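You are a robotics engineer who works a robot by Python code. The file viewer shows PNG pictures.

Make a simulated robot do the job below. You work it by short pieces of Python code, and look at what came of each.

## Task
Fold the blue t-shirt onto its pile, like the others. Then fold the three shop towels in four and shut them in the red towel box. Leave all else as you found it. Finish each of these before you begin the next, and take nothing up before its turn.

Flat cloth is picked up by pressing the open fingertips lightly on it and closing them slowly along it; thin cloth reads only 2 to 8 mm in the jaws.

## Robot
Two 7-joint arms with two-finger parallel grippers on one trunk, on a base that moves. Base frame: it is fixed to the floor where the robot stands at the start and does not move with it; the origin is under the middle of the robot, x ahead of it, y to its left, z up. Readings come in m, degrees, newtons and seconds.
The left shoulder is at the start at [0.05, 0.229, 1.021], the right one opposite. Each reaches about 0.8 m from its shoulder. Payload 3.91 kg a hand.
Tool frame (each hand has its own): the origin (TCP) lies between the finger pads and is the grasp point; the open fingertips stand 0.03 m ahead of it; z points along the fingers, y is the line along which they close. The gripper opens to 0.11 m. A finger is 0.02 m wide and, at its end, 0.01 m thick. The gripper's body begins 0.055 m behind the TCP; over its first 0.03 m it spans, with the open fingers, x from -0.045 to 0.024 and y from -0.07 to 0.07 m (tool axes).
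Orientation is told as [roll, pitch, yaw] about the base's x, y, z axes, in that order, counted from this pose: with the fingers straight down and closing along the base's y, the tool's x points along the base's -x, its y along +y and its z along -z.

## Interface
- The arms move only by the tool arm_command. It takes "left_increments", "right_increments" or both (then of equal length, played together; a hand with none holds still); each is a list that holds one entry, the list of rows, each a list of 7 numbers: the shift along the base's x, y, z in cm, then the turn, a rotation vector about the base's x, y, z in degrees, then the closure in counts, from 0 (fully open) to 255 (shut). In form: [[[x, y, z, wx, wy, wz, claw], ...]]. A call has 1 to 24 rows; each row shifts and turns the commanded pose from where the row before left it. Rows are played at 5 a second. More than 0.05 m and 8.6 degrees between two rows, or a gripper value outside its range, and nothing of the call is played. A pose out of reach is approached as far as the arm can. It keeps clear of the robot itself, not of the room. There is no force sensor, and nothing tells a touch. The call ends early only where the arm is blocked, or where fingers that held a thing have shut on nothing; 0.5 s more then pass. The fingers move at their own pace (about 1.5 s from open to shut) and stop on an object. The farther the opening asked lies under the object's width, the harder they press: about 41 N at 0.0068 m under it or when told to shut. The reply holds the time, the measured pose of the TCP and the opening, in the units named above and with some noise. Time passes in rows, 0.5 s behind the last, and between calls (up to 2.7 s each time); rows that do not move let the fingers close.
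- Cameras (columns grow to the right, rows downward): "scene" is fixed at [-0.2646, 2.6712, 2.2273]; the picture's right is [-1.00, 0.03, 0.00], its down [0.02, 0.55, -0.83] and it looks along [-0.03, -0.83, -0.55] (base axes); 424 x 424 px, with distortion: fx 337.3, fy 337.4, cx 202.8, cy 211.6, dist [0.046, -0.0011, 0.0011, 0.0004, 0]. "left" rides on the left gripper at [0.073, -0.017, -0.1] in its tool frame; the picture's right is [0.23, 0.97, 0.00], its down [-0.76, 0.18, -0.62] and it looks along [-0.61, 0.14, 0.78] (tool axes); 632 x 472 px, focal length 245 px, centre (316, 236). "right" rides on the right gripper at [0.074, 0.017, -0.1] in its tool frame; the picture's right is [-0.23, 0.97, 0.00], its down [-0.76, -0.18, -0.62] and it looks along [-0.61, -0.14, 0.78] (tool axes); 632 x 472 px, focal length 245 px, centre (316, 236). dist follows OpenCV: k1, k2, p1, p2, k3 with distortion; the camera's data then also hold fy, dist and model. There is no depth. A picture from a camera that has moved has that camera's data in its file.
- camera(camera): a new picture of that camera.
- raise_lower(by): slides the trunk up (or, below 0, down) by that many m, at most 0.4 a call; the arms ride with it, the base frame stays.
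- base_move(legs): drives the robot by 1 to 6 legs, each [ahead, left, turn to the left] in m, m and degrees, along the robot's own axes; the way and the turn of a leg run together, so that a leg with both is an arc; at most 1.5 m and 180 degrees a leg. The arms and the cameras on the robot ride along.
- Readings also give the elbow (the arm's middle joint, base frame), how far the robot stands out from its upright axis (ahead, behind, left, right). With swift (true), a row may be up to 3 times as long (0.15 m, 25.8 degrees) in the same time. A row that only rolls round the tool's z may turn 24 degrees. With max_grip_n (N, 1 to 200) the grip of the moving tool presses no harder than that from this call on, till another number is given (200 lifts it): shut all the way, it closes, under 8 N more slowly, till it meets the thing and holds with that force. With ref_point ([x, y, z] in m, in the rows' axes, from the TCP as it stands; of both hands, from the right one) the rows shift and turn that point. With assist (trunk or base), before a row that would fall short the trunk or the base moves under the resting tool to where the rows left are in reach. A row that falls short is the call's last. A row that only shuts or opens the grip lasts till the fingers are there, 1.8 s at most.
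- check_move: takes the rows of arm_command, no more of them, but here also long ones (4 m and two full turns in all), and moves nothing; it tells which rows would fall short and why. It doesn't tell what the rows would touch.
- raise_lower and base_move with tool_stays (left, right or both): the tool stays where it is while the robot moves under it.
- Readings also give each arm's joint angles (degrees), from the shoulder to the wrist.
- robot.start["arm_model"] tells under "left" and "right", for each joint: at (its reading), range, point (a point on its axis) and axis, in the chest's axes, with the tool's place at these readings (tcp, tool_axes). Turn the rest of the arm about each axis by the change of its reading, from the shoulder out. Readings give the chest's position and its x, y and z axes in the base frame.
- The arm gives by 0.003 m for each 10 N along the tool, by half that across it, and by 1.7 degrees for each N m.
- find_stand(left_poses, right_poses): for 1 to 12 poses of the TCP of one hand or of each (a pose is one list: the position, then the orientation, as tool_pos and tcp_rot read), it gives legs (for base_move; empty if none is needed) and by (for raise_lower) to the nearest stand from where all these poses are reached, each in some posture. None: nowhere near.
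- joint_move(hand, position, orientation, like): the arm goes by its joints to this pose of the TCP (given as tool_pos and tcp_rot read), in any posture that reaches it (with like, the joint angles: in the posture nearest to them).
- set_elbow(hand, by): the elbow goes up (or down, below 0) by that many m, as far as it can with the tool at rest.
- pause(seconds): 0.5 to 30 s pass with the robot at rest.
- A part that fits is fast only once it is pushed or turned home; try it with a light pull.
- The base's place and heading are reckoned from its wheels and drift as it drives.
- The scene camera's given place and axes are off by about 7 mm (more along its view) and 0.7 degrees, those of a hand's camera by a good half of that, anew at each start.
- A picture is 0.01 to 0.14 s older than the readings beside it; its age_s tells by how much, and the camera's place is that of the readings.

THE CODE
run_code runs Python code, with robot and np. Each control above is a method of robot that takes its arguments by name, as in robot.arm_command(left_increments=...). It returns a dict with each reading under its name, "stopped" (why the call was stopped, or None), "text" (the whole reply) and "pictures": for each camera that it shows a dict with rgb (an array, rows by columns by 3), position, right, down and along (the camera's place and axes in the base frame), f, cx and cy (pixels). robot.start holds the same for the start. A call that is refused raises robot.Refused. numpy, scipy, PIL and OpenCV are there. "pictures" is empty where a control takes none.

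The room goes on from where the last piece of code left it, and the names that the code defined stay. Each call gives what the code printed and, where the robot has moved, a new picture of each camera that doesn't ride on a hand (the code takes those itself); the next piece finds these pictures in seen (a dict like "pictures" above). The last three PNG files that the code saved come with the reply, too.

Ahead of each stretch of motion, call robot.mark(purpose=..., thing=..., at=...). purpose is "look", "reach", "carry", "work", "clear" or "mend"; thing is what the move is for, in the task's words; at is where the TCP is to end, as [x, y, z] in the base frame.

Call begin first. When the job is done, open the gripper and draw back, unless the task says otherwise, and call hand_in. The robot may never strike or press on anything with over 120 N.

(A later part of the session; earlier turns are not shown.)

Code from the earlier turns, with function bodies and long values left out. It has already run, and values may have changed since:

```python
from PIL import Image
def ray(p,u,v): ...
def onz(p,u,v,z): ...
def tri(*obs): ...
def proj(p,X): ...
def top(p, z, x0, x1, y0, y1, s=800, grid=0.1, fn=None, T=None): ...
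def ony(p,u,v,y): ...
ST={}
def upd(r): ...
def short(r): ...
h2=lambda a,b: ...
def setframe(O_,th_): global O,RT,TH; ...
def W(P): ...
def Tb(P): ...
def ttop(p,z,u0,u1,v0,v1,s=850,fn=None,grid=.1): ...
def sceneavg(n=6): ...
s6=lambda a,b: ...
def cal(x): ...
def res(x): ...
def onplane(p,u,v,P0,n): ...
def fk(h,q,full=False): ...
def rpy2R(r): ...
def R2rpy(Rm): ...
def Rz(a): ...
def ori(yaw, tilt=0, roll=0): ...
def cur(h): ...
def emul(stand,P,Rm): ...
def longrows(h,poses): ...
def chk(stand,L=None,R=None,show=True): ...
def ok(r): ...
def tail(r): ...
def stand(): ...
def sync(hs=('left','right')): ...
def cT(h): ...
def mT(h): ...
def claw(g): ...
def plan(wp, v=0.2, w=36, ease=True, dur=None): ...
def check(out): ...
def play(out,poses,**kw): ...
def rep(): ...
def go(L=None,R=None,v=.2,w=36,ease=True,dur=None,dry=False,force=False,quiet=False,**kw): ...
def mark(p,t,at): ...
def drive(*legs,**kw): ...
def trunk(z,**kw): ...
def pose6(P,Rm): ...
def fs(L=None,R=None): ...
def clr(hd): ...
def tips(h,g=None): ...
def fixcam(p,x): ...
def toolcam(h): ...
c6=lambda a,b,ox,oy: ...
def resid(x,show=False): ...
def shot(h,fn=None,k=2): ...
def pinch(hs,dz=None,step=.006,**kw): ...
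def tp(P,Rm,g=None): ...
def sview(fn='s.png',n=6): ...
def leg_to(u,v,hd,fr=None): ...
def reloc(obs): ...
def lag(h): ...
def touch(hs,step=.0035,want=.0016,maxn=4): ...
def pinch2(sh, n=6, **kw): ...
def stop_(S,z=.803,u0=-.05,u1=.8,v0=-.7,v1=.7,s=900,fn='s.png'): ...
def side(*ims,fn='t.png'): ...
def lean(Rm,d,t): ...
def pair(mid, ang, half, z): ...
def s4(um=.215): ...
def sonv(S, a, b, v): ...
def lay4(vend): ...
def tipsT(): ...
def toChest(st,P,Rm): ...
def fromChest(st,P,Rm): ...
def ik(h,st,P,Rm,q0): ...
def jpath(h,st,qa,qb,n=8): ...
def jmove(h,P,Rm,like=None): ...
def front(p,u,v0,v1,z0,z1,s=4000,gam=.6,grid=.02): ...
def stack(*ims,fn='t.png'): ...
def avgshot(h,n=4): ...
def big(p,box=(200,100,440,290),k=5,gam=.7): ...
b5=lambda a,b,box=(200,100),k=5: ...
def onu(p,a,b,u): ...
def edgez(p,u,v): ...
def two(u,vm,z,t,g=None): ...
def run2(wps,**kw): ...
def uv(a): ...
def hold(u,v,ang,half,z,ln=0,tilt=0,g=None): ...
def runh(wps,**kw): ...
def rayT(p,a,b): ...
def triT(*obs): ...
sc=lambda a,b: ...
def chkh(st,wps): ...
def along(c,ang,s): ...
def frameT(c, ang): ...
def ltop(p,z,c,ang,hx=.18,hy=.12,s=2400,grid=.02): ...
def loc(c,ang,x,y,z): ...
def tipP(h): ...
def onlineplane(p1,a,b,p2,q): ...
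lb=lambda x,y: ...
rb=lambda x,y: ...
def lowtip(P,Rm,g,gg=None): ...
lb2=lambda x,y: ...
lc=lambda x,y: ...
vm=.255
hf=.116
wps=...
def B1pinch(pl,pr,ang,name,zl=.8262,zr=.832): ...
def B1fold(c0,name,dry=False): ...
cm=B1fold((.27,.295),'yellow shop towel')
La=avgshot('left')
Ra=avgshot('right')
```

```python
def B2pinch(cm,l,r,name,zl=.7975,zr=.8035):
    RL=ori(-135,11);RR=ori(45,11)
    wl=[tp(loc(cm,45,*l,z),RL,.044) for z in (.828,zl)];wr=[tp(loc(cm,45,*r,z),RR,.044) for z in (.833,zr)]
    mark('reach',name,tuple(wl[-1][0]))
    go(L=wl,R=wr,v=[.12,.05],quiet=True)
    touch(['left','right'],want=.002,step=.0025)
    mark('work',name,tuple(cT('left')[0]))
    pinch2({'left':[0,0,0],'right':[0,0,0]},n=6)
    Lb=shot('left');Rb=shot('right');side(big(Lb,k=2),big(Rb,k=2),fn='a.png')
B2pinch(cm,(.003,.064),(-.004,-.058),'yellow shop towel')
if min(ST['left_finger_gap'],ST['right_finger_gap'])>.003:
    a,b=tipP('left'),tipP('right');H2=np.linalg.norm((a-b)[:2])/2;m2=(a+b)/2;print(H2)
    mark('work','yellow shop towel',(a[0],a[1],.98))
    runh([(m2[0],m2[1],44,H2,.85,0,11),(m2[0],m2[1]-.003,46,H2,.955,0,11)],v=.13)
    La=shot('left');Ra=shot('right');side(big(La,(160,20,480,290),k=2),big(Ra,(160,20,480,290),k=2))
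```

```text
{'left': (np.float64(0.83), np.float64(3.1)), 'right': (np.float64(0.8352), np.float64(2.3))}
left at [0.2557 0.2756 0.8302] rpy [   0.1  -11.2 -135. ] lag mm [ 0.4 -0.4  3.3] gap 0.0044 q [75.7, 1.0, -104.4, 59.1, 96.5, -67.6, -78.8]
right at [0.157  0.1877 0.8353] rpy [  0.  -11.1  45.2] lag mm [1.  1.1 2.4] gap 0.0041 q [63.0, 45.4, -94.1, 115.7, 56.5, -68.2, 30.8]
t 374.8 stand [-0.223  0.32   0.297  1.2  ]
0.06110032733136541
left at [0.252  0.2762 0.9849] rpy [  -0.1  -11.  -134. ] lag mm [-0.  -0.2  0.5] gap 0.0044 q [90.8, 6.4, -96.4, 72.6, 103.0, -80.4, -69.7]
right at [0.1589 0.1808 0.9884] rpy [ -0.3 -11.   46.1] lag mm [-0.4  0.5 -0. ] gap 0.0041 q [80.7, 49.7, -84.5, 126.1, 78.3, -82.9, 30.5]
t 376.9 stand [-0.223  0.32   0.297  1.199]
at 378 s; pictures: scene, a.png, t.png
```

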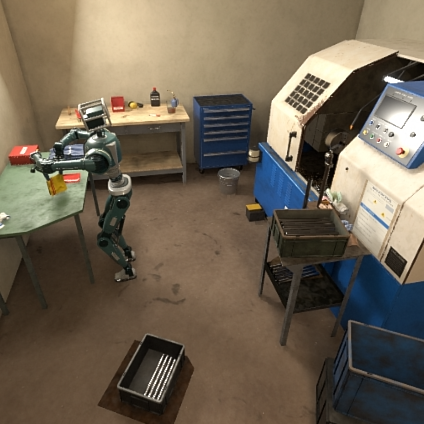

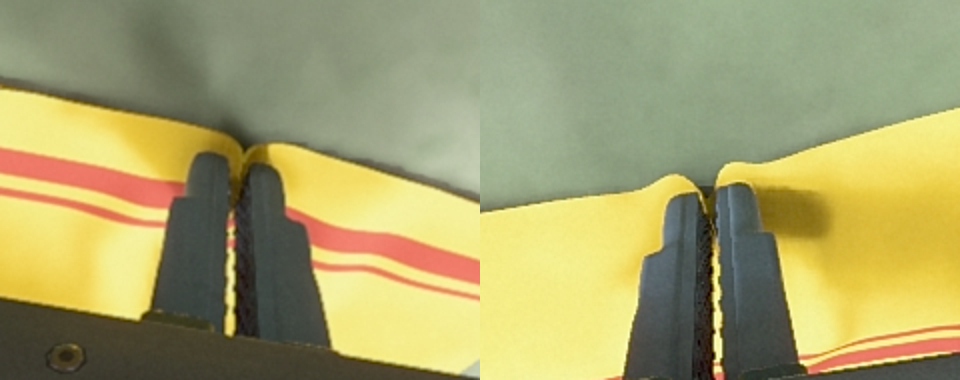

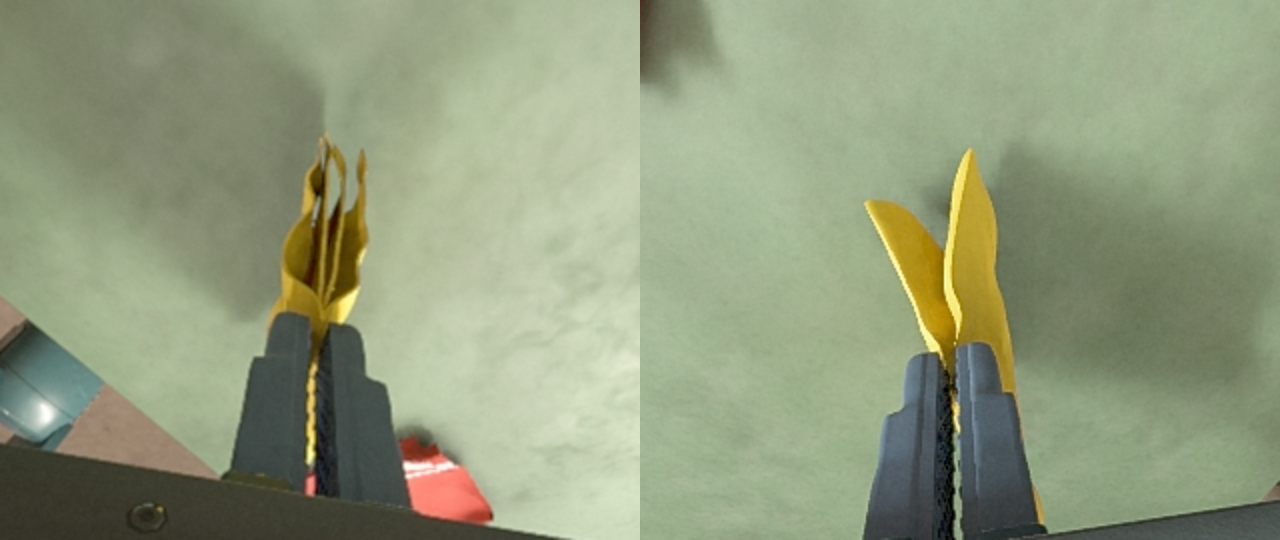

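```python
st2=(-.223,.03,0,1.2);vp=-.03
lay=[(.49,vp,90,H2,.935,27,11),(.44,vp,90,H2,.91,24,11),(.375,vp,90,H2,.862,19,11),(.322,vp,90,H2,.822,16,11),(.30,vp,90,H2,.808,15,11)]
print(chkh(st2,lay))
w1=[(.34,.25,70,H2,.96,10,11),(.46,vp+.29,90,H2,.96,24,11)]
if runh(w1,dry=True) and chkh(st2,lay) is True:
    mark('carry','yellow shop towel',(.29,vp+H2,.838))
    runh(w1,v=.2,w=40,quiet=True)
    drive(leg_to(*st2[:3]));rep()
    runh(lay,v=[.12,.13,.13,.13,.1],w=40)
    La=shot('left');Ra=shot('right');side(Image.fromarray(La['rgb']),Image.fromarray(Ra['rgb']),fn='a.png')
```

```text
True
stand [-0.222  0.032  0.433  1.199]
left at [0.4488 0.0403 0.9871] rpy [ 24.4 -10.1 -94.4] lag mm [0. 0. 0.] gap 0.0041 q [90.0, 2.9, -100.8, 45.5, 89.2, -57.1, -47.5]
right at [ 0.45   -0.0932  0.9902] rpy [-24.3 -10.2  94.7] lag mm [0. 0. 0.] gap 0.0041 q [83.2, 22.5, -84.2, 59.4, 77.7, -63.9, -54.3]
t 384.1 stand [-0.222  0.032  0.433  1.199]
left at [0.2916 0.0372 0.8369] rpy [ 15.6 -10.7 -92.8] lag mm [-0.7  0.4  0.5] gap 0.0044 q [81.1, 13.7, -111.8, 80.5, 71.7, -49.9, -15.1]
right at [ 0.2918 -0.0956  0.8405] rpy [-15.6 -10.6  92.8] lag mm [-0.6  1.2  0.1] gap 0.0041 q [68.1, 37.2, -92.1, 91.7, 63.7, -58.2, -30.6]
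t 387.4 stand [-0.221  0.033  0.433  1.198]
at 387 s; pictures: scene, a.png
```

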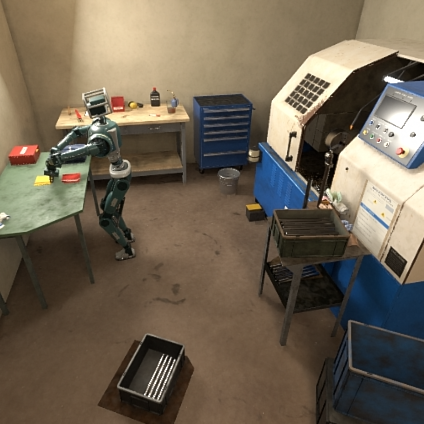

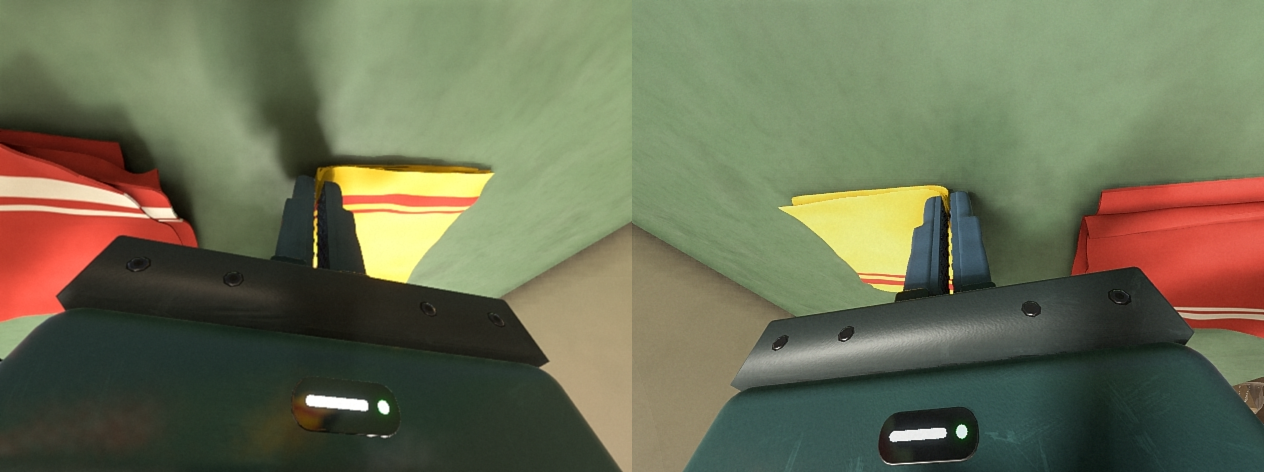

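```python
mark('clear','yellow shop towel',(.35,vp+.09,.95))
runh([(.285,vp,90,H2,.81,12,11,.036),(.279,vp,90,H2+.005,.848,8,10,.04),(.35,vp+.015,90,.09,.925,5,3,.04)],v=.15,dur=[.7,0,0])
La=avgshot('left');Ra=avgshot('right')
side(ltop(La,.808,(.35,vp),90,.11,.11),ltop(Ra,.81,(.35,vp),90,.11,.11),fn='b.png')
mark('reach','white shop towel',(.45,.58,.95))
drive(leg_to(-.225,.30,0))
go(L=[tp((.44,.56,.95),lean(ori(-90),0,30),.035)],v=.22,w=40)
Lb=avgshot('left')
Image.fromarray(Lb['rgb']).resize((1264,944),Image.BICUBIC).save('l.png')
```

```text
left at [0.3481 0.0768 0.9544] rpy [  5.1  -3.1 -90.2] lag mm [ 0.7  0.2 -0.4] gap 0.0411 q [92.4, 11.2, -105.3, 64.7, 96.5, -72.1, -37.6]
right at [ 0.3463 -0.106   0.9592] rpy [-5.1 -3.2 90.4] lag mm [-1.1  0.5  0.4] gap 0.0384 q [82.8, 28.4, -87.4, 75.2, 82.5, -81.7, -42.9]
t 390.6 stand [-0.222  0.033  0.433  1.197]
stand [-0.226  0.298  0.292  1.197]
left at [0.4251 0.5617 0.976 ] rpy [ 30.    0.  -90.2] lag mm [0.1 1.7 0. ] gap 0.0354 q [95.4, 38.2, -110.0, 73.8, 78.4, -51.3, -47.2]
right at [0.3419 0.1581 0.9592] rpy [-5.  -2.9 90.2] lag mm [0.1 0.7 0.2] gap 0.0384 q [82.9, 28.1, -87.5, 74.9, 82.4, -82.1, -42.9]
t 395.6 stand [-0.226  0.299  0.297  1.197]
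at 396 s; pictures: scene, b.png, l.png
```

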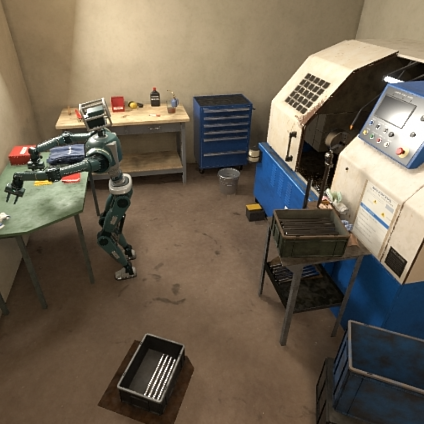

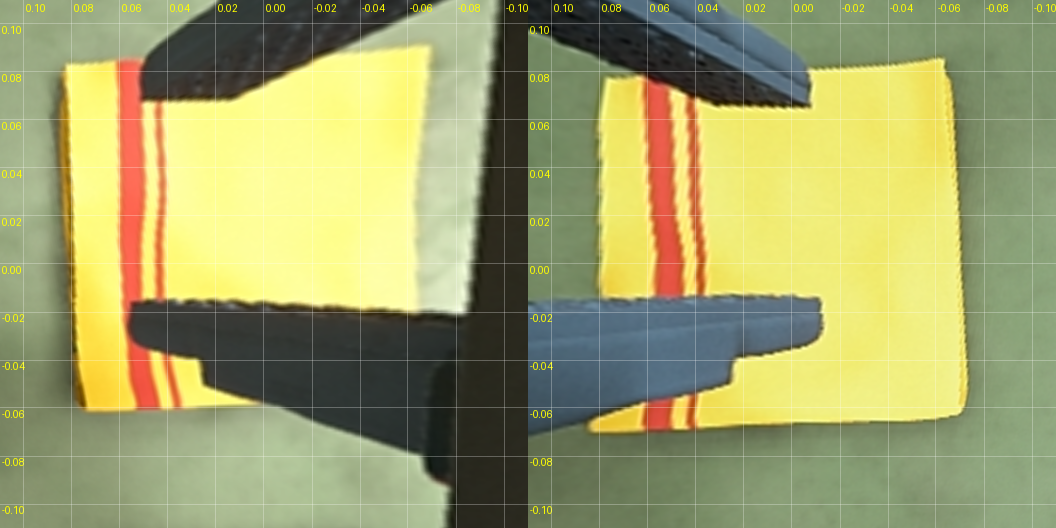

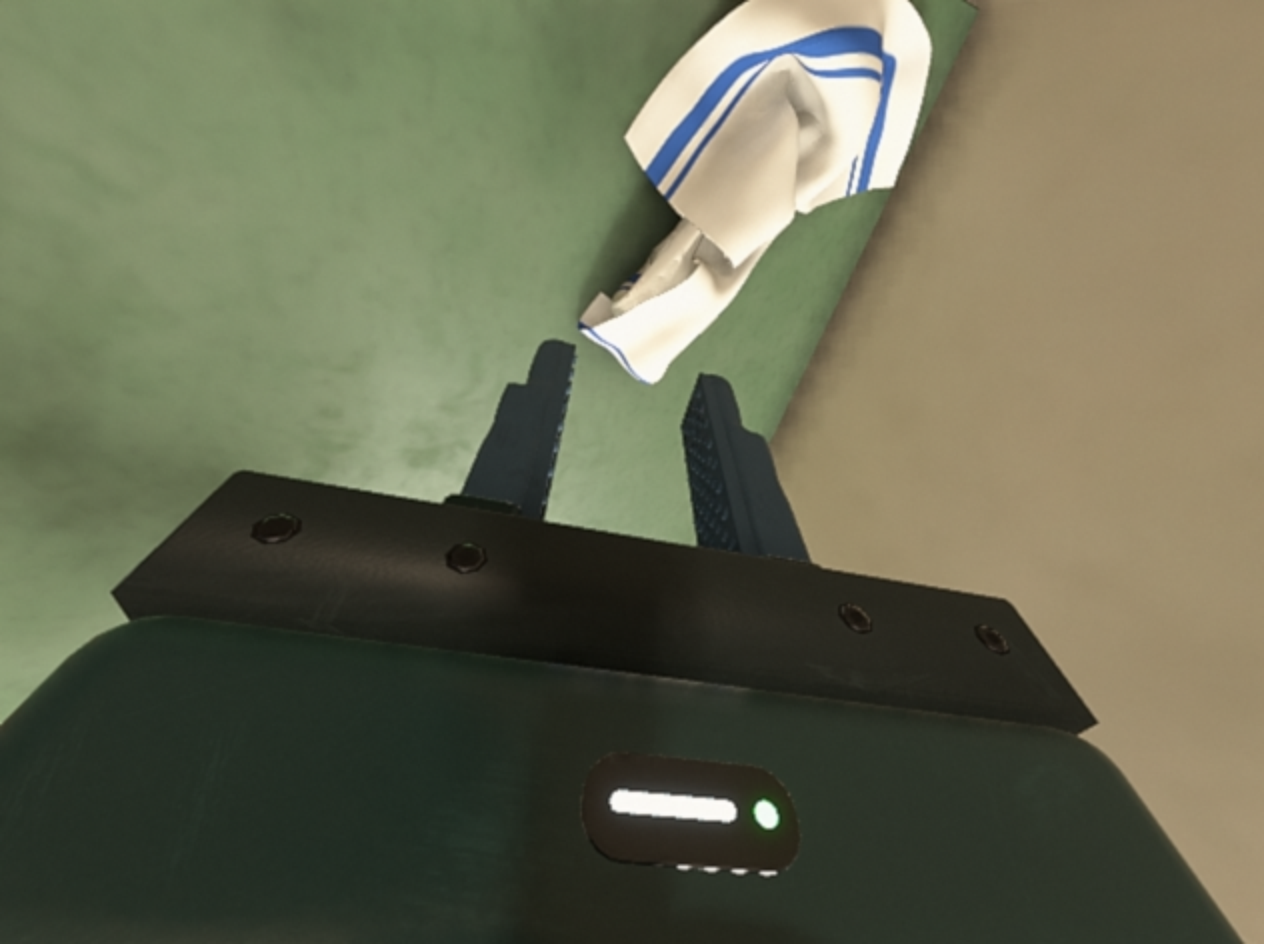

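```python
for z in (.80,.82,.84): print(Tb(onz(Lb,*h2(625,137),z)),Tb(onz(Lb,*h2(893,187),z)))
RS=lean(ori(-90),0,50)
go(L=[tp((.475,.58,.865),RS,.035)],v=.15,w=40)
Lc=avgshot('left')
Image.fromarray(Lc['rgb']).resize((1264,944),Image.BICUBIC).save('l.png')
```

```text
[0.5098 0.6111 0.8   ] [0.7383 0.6186 0.8   ]
[0.4981 0.6126 0.82  ] [0.7088 0.6195 0.82  ]
[0.4864 0.6141 0.84  ] [0.6793 0.6204 0.84  ]
left at [0.4525 0.5812 0.8838] rpy [ 49.8  -0.2 -89.9] lag mm [ 0.5  1.2 -0.5] gap 0.0354 q [78.8, 38.6, -108.3, 69.8, 35.3, -29.8, -16.6]
right at [0.3419 0.1581 0.9592] rpy [-5.1 -2.8 90.2] lag mm [0.1 0.7 0.2] gap 0.0384 q [82.9, 28.1, -87.5, 74.9, 82.4, -82.1, -42.9]
t 397.0 stand [-0.226  0.299  0.297  1.197]
at 397 s; pictures: scene, l.png
```

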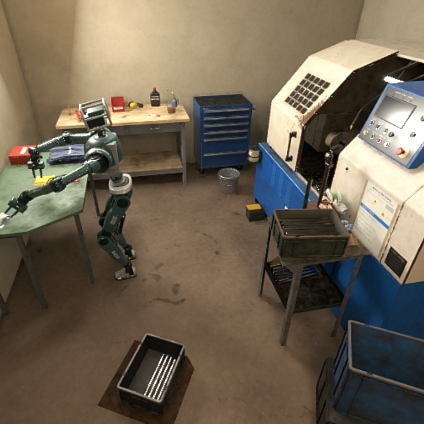

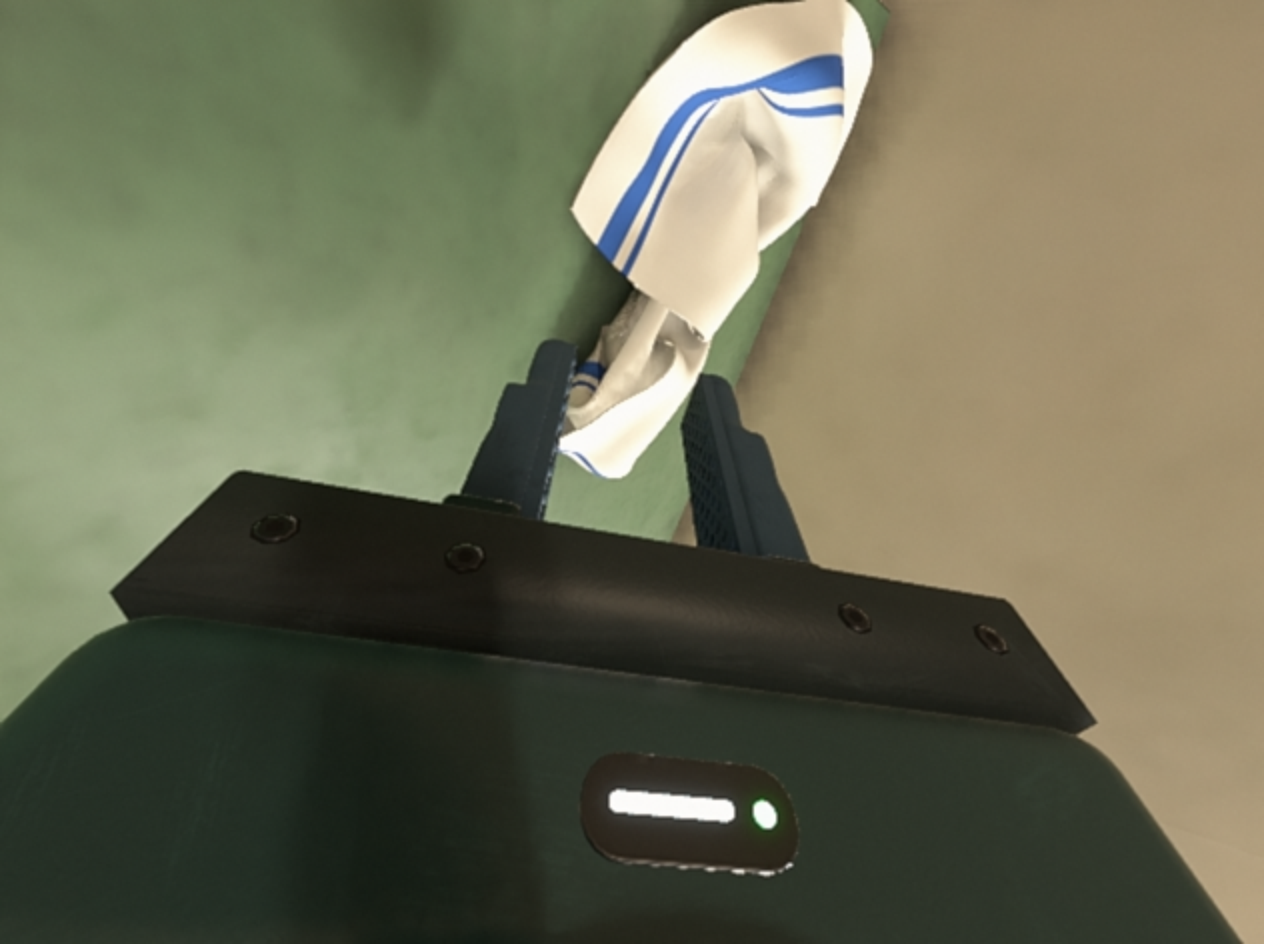

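```python
for nm,a,b in [('W1',(625,137),(571,208)),('wide',(645,171),(597,245)),('narrow',(667,198),(625,275)),('kink',(736,267),(705,340)),('W2',(893,187),(816,205)),('tablecorner',(978,8),(889,9)),('st',(783,53),(752,85))]:
    print(nm,triT((Lb,*h2(*a)),(Lc,*h2(*b))))
side(ttop(Lb,.82,.44,.78,.44,.76,s=1800,grid=.05),ttop(Lc,.82,.44,.78,.44,.76,s=1800,grid=.05))
```

```text
W1 (array([0.5142, 0.6102, 0.7921]), [0.0004, 0.0004])
wide (array([0.5278, 0.5977, 0.7963]), [0.0003, 0.0003])
narrow (array([0.5403, 0.5879, 0.8042]), [0.0006, 0.0006])
kink (array([0.583, 0.562, 0.83 ]), [0.0007, 0.0007])
W2 (array([0.7395, 0.6185, 0.7992]), [0.0, 0.0])
tablecorner (array([0.751 , 0.7198, 0.7899]), [0.0005, 0.0005])
st (array([0.5827, 0.6616, 0.8126]), [0.0004, 0.0004])
at 397 s; pictures: t.png
```

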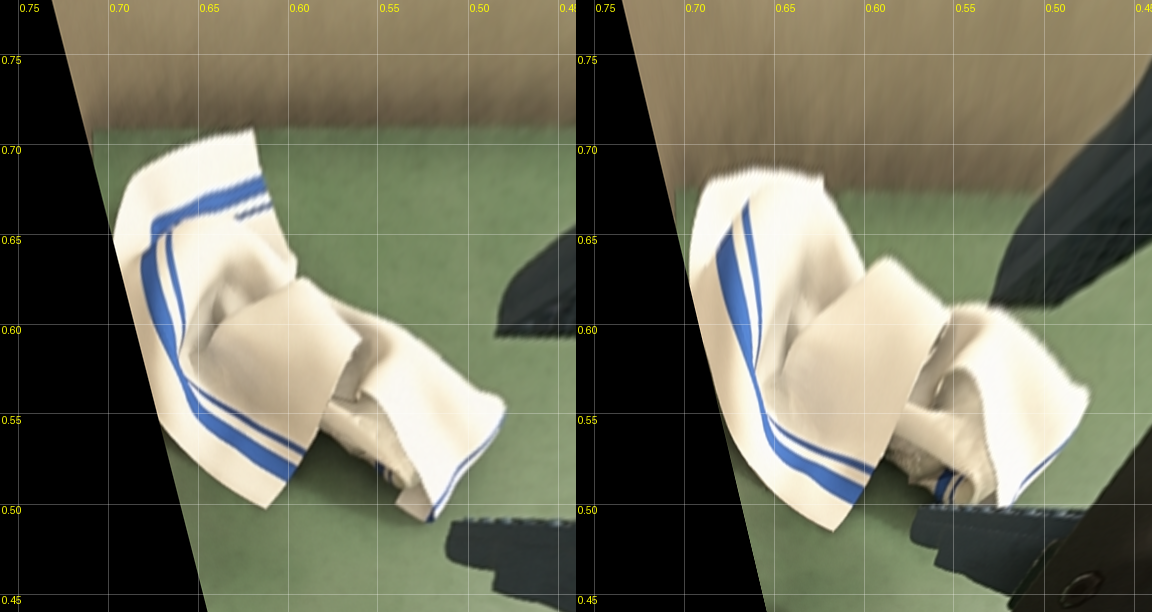

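```python
side(big(Lb,(270,100,400,210),k=5),big(Lc,(260,135,390,245),k=5))
Rb=avgshot('right');Image.fromarray(Rb['rgb']).resize((1264,944),Image.BICUBIC).save('r.png')
for nm,a,b in [('pt',(580,327),(556,447)),('end',(650,383),(612,478)),('core',(633,282),(590,372)),('shell',(735,285),(690,385))]:
    print(nm,triT((Lb,*h2(*a)),(Lc,*h2(*b))))
```

```text
pt (array([0.4921, 0.5229, 0.8227]), [0.0024, 0.0024])
end (array([0.5517, 0.478 , 0.8188]), [0.0016, 0.0016])
core (array([0.5327, 0.5405, 0.8018]), [0.0001, 0.0001])
shell (array([0.5711, 0.5501, 0.8402]), [0.0078, 0.0078])
at 397 s; pictures: t.png, r.png
```

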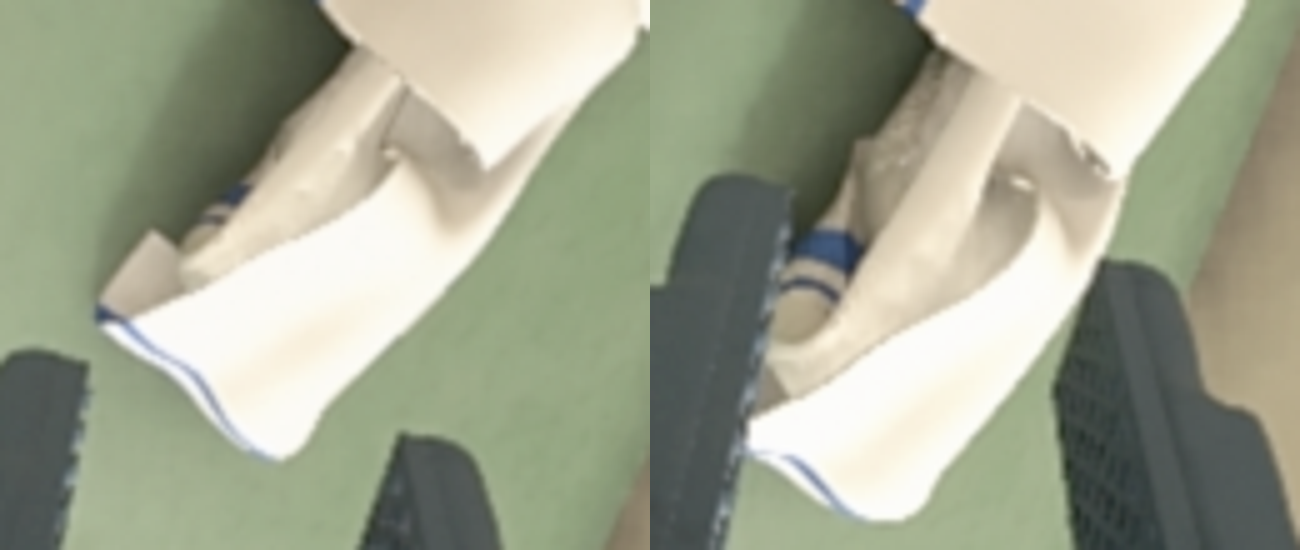

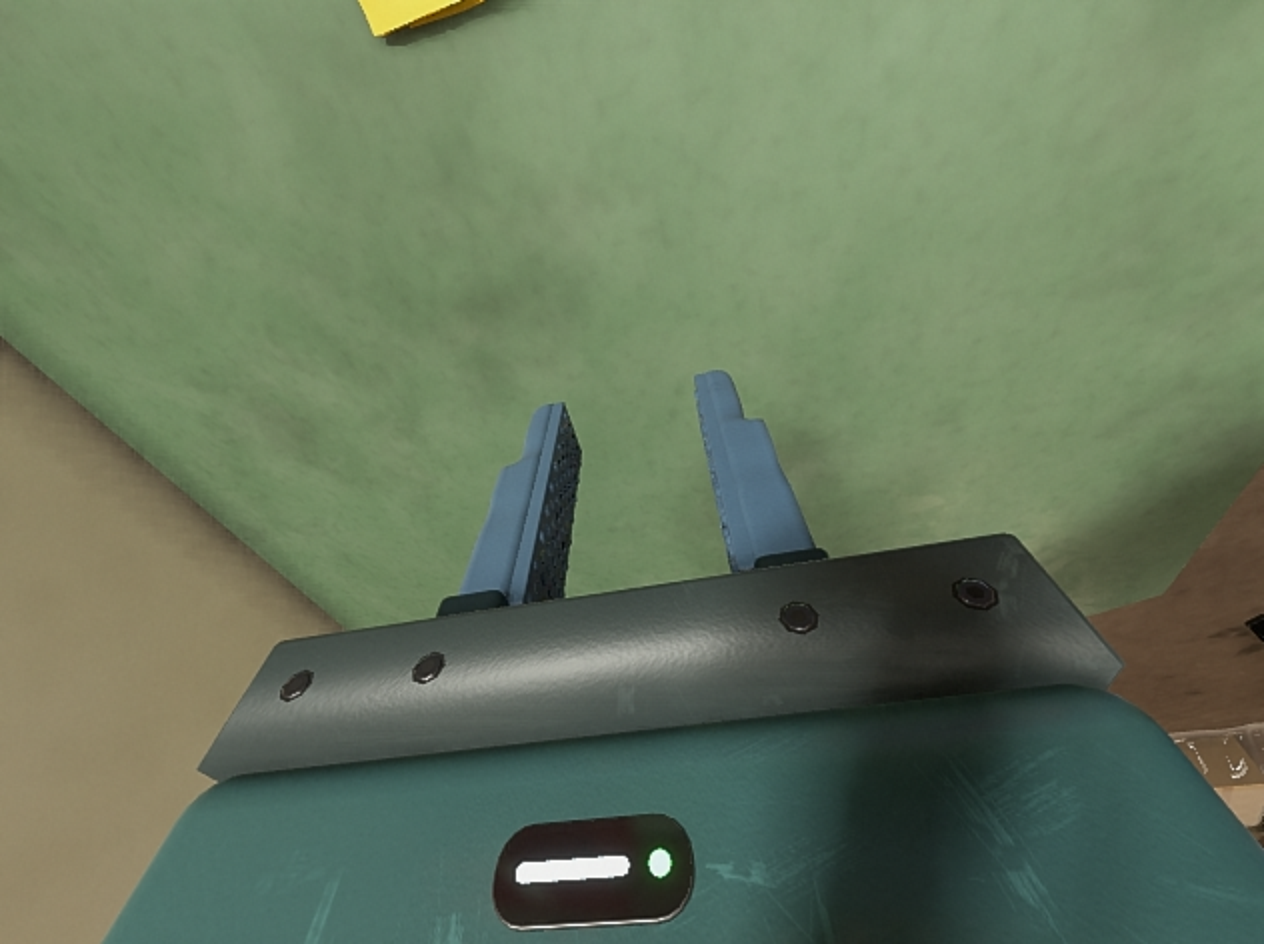

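```python
g=.065
wl=[lowtip((.465,.535,.83),RS,.06),lowtip((.48,.517,.806),RS,g),lowtip((.508,.517,.803),RS,g)]
cl=[lowtip((.509,.517,.804),RS,.03),lowtip((.509,.517,.806),RS,.008,0)]
if go(L=wl+cl,dry=True):
    mark('reach','white shop towel',tuple(cl[-1][0]))
    go(L=wl,v=.1,quiet=True)
    La=shot('left')
    go(L=cl+[(None,None,0)],v=.06,dur=[.5,.5,.4],ease=False)
    Lc=shot('left');side(big(La,(200,40,460,290),k=2),big(Lc,(200,40,460,290),k=2))
```

```text
left at [0.4884 0.5175 0.828 ] rpy [ 50.   0. -90.] lag mm [-0.2  0.5 -0.3] gap 0.0031 q [71.6, 20.7, -108.0, 46.9, 36.1, -24.9, -16.3]
right at [0.3418 0.1579 0.9592] rpy [-5.1 -2.8 90.2] lag mm [-0.1  0.5  0.2] gap 0.0384 q [83.0, 28.1, -87.5, 75.0, 82.5, -82.1, -42.9]
t 400.5 stand [-0.226  0.298  0.292  1.196]
at 401 s; pictures: scene, t.png
```

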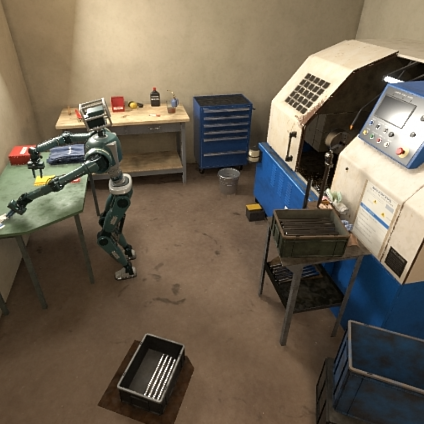

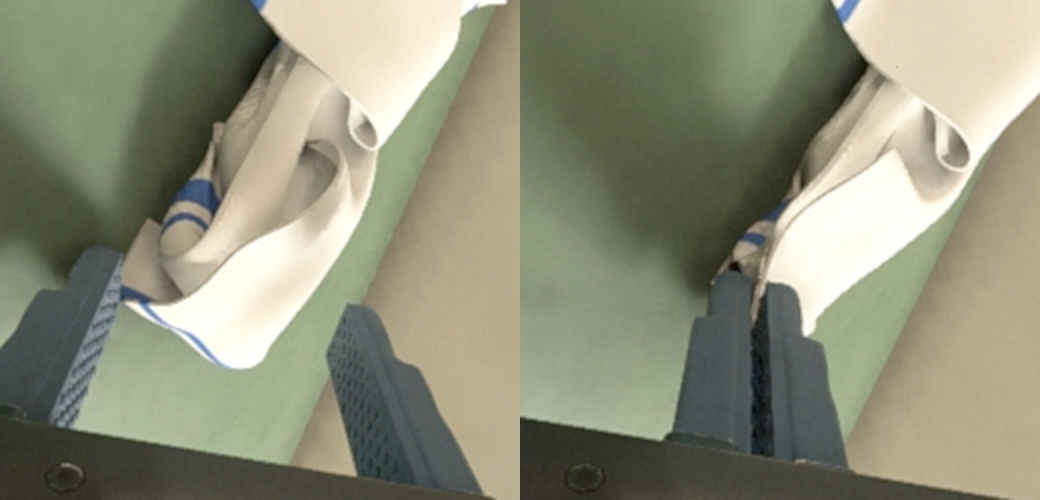

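```python
wl=[tp((.43,.44,.815),lean(ori(-90),0,42)),tp((.30,.385,.818),lean(ori(-90),0,28)),tp((.15,.36,.818),lean(ori(-90),0,12))]
mark('carry','white shop towel',tuple(wl[-1][0]))
go(L=wl,v=.18)
La=avgshot('left');Ra=avgshot('right')
side(Image.fromarray(La['rgb']),Image.fromarray(Ra['rgb']),fn='a.png');S1=sview()
side(ttop(La,.805,.1,.6,.2,.65,s=1200,grid=.05),ttop(Ra,.805,.1,.6,.2,.65,s=1200,grid=.05))
```

```text
left at [0.1433 0.3605 0.8474] rpy [ 12.   -0.1 -89.9] lag mm [-0.5  0.5  0.1] gap 0.0031 q [76.2, 26.0, -107.9, 114.0, 55.7, -74.8, 6.3]
right at [0.3417 0.1579 0.959 ] rpy [-5.  -2.8 90.2] lag mm [-0.2  0.6  0. ] gap 0.0384 q [82.8, 28.1, -87.5, 74.9, 82.4, -81.9, -42.9]
t 403.4 stand [-0.226  0.298  0.297  1.198]
at 403 s; pictures: scene, a.png, s.png, t.png
```

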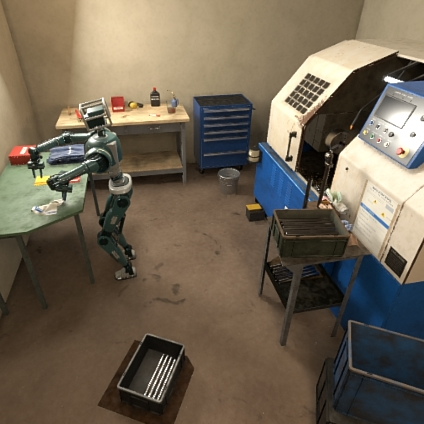

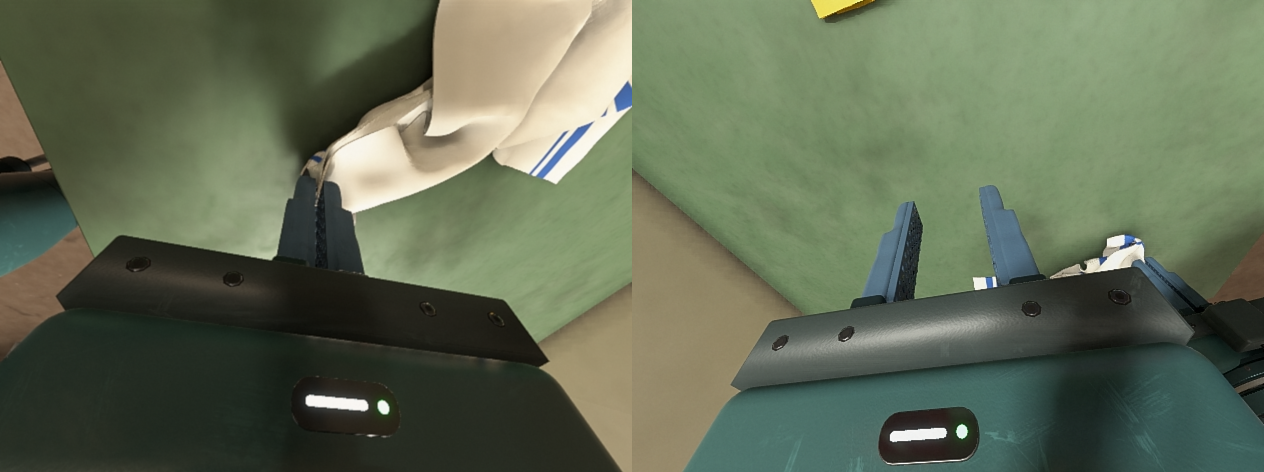

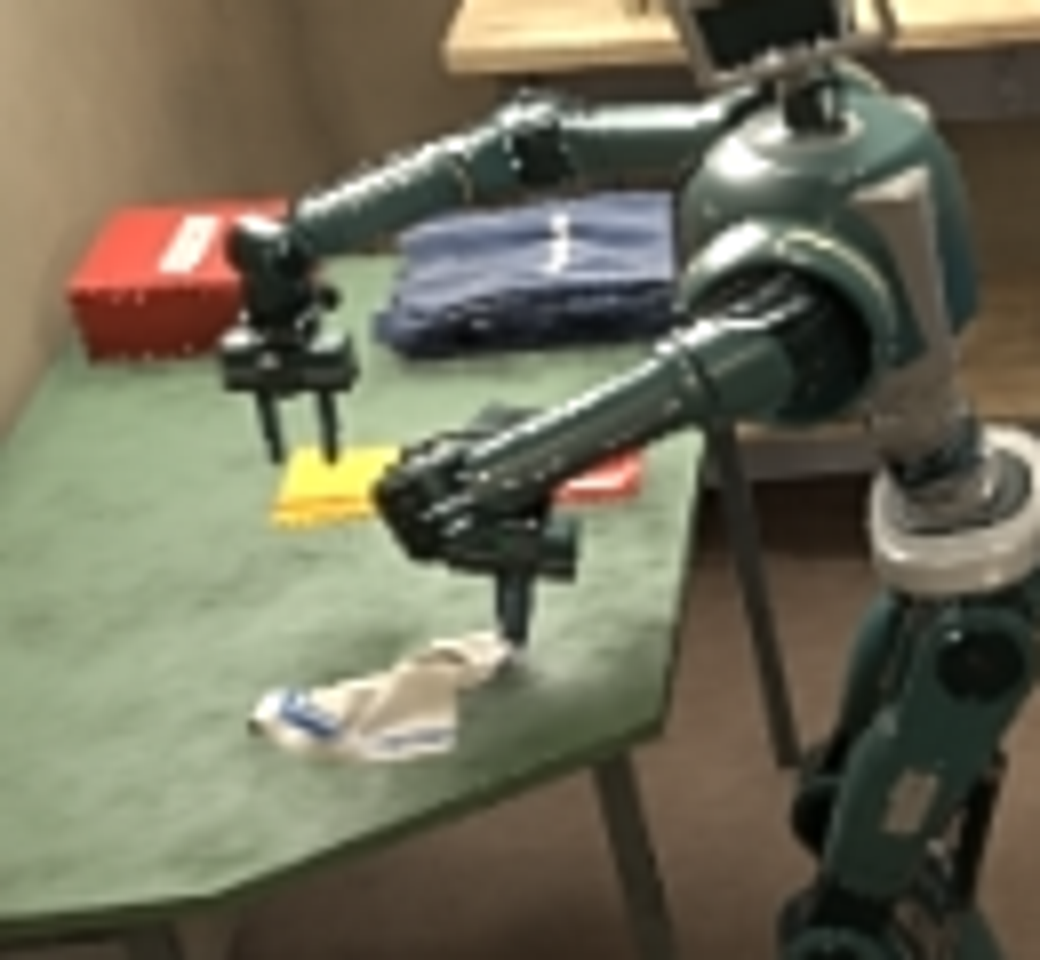

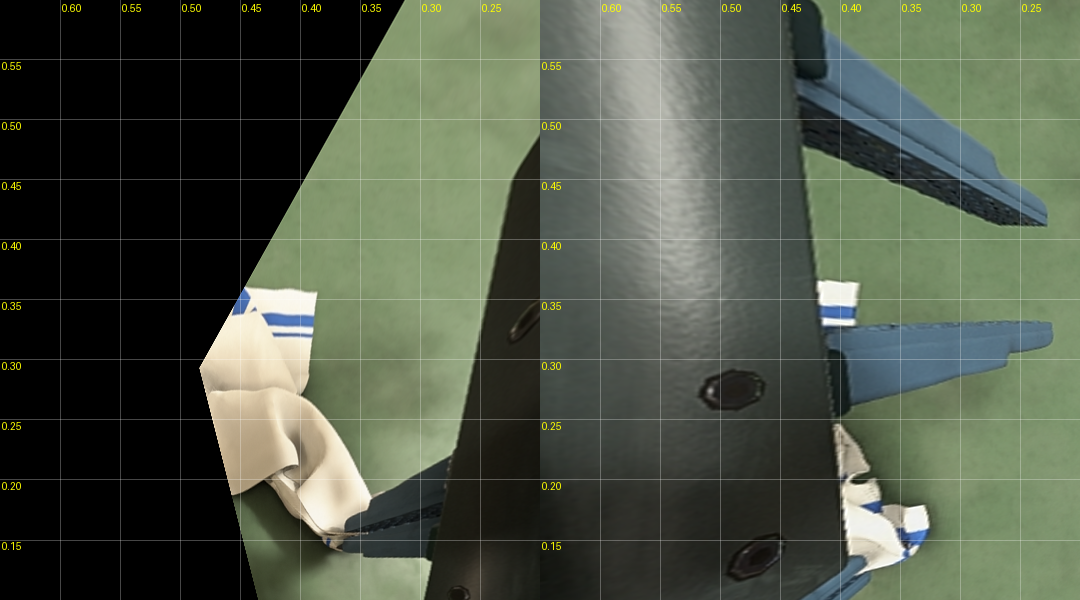

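```python
w1=[tp((.072,.30,.815),lean(ori(-90),0,4))]
w2=[tp((.06,.30,.818),lean(ori(-90),0,2),.04),tp((.062,.32,.87),ori(-80),.04),((.115,.425,.935),ori(-5),.038)]
wr=[(None,None,None),((.32,.21,.95),ori(90),.038),((.272,.335,.93),ori(88),.038)]
if go(L=w1+w2,R=[(None,None,None)]+wr,dry=True):
    go(L=w1,v=.15,quiet=True)
    mark('reach','white shop towel',(.115,.425,.935))
    go(L=w2,R=wr,v=.16,w=42,dur=[.7,0,0])
    La=avgshot('left');Ra=avgshot('right')
    Image.fromarray(La['rgb']).resize((1264,944),Image.BICUBIC).save('l.png')
    Image.fromarray(Ra['rgb']).resize((1264,944),Image.BICUBIC).save('r.png')
    side(ttop(La,.80,.02,.36,.24,.54,s=2000,grid=.05),ttop(Ra,.804,.02,.36,.24,.54,s=2000,grid=.05))
```

```text
left at [0.1151 0.4261 0.9351] rpy [-0.1  0.1 -5. ] lag mm [0.1 1.1 0.1] gap 0.0398 q [74.4, 42.0, -88.2, 124.8, 75.7, -89.4, 77.4]
right at [0.2725 0.3356 0.93  ] rpy [ 0.1 -0.2 88. ] lag mm [0.5 0.6 0. ] gap 0.0384 q [79.9, 3.8, -89.5, 68.7, 80.8, -86.1, -22.5]
t 408.4 stand [-0.226  0.298  0.292  1.198]
at 408 s; pictures: scene, l.png, r.png, t.png
```

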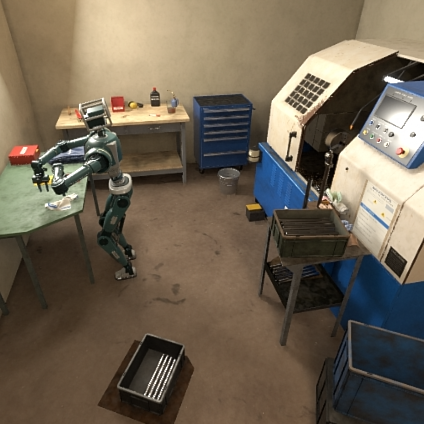

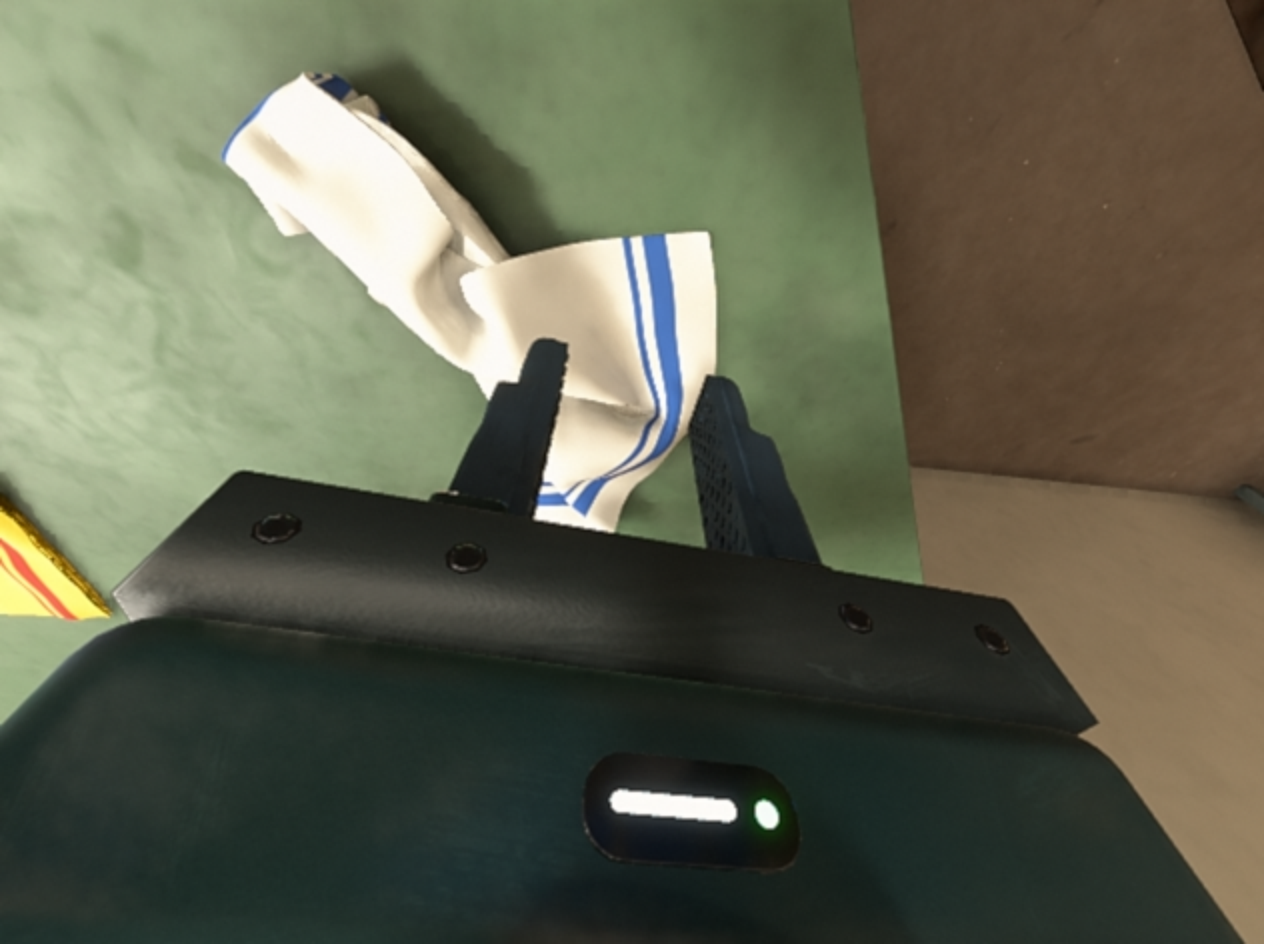

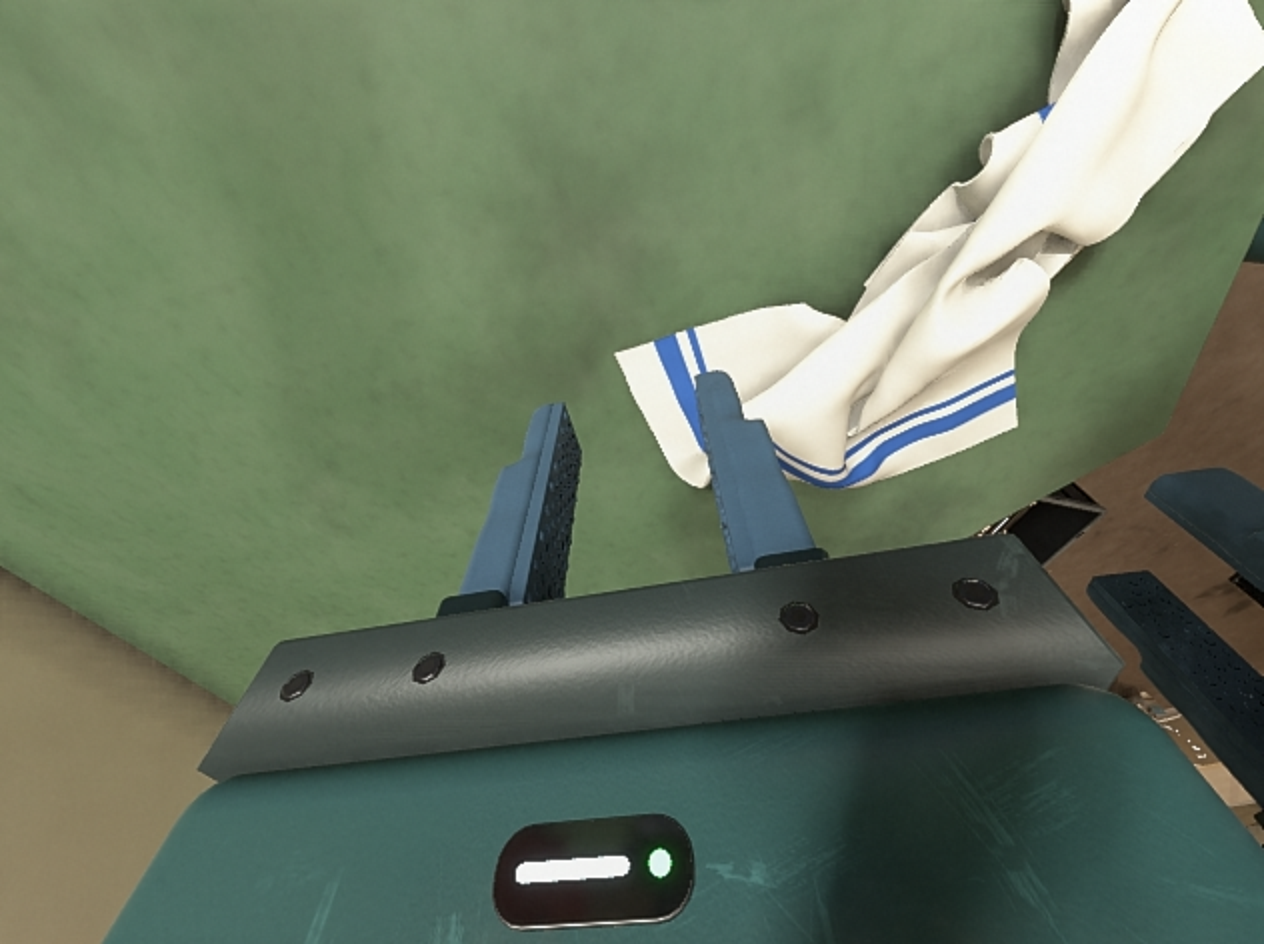

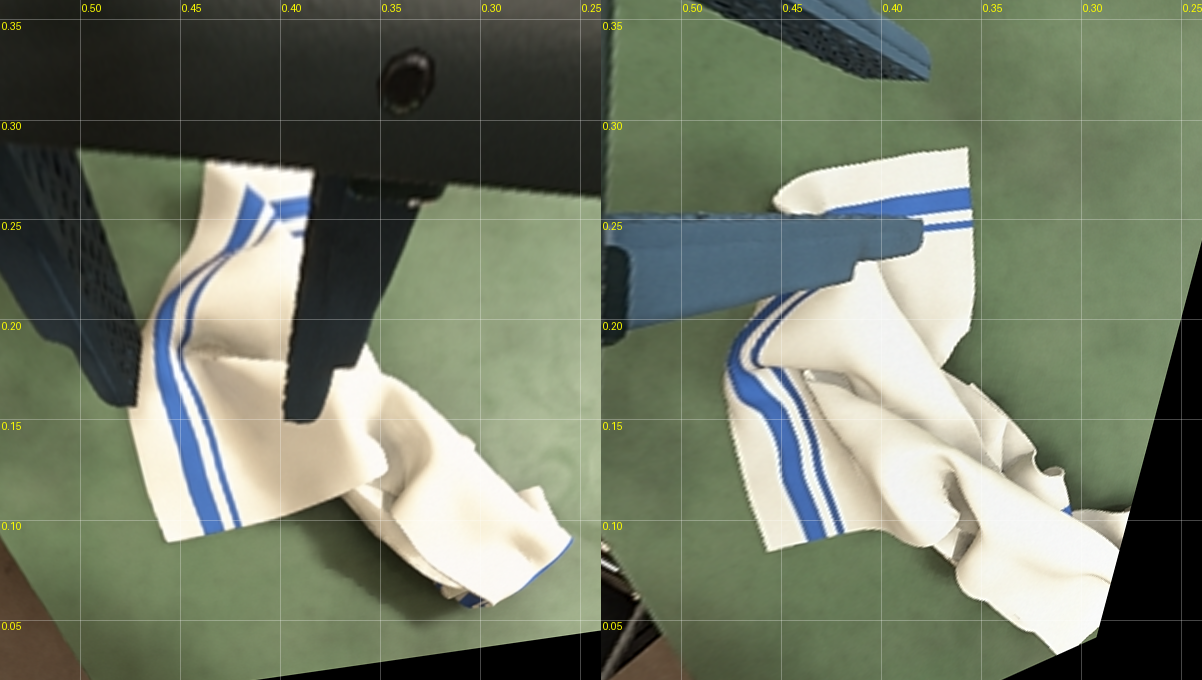

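```python
A=Tb(onz(La,*h2(709,232),.80));Bc=Tb(onz(Ra,*h2(614,353),.804));print(A,Bc)
pa=A+.012*uv(15)+.016*uv(-76);pb=Bc+.012*uv(98)+.016*uv(187)
wl=[((pa[0],pa[1],.86),ori(14),None),((pa[0],pa[1],.8265),None,None)];wr=[((pb[0],pb[1],.863),ori(97),None),((pb[0],pb[1],.8325),None,None)]
if go(L=wl,R=wr,dry=True):
    mark('reach','white shop towel',(pa[0],pa[1],.83))
    go(L=wl,R=wr,v=[.12,.05],quiet=True)
    touch(['left','right'],step=.0025)
    La=shot('left');Ra=shot('right');side(big(La,k=3),big(Ra,k=3),fn='a.png')
    mark('work','white shop towel',(pa[0],pa[1],.83))
    pinch2({'left':.012*uv(-76),'right':.012*uv(187)},n=5)
    La=shot('left');Ra=shot('right');side(big(La,k=3),big(Ra,k=3))
```

```text
[0.0892 0.4572 0.8   ] [0.2865 0.357  0.804 ]
{'left': (np.float64(0.8276), np.float64(2.6)), 'right': (np.float64(0.8349), np.float64(2.4))}
left at [0.1079 0.434  0.8277] rpy [-0.1 -0.2 13.8] lag mm [0.3 0.8 2.7] gap 0.0024 q [61.7, 41.6, -94.5, 117.8, 59.8, -79.9, 93.3]
right at [0.2576 0.3668 0.8348] rpy [-0.1 -0.1 97.1] lag mm [0.6 1.4 2.3] gap 0.0088 q [71.5, -3.7, -95.5, 58.3, 76.1, -76.8, -32.3]
t 413.4 stand [-0.226  0.298  0.297  1.197]
at 414 s; pictures: scene, a.png, t.png
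```

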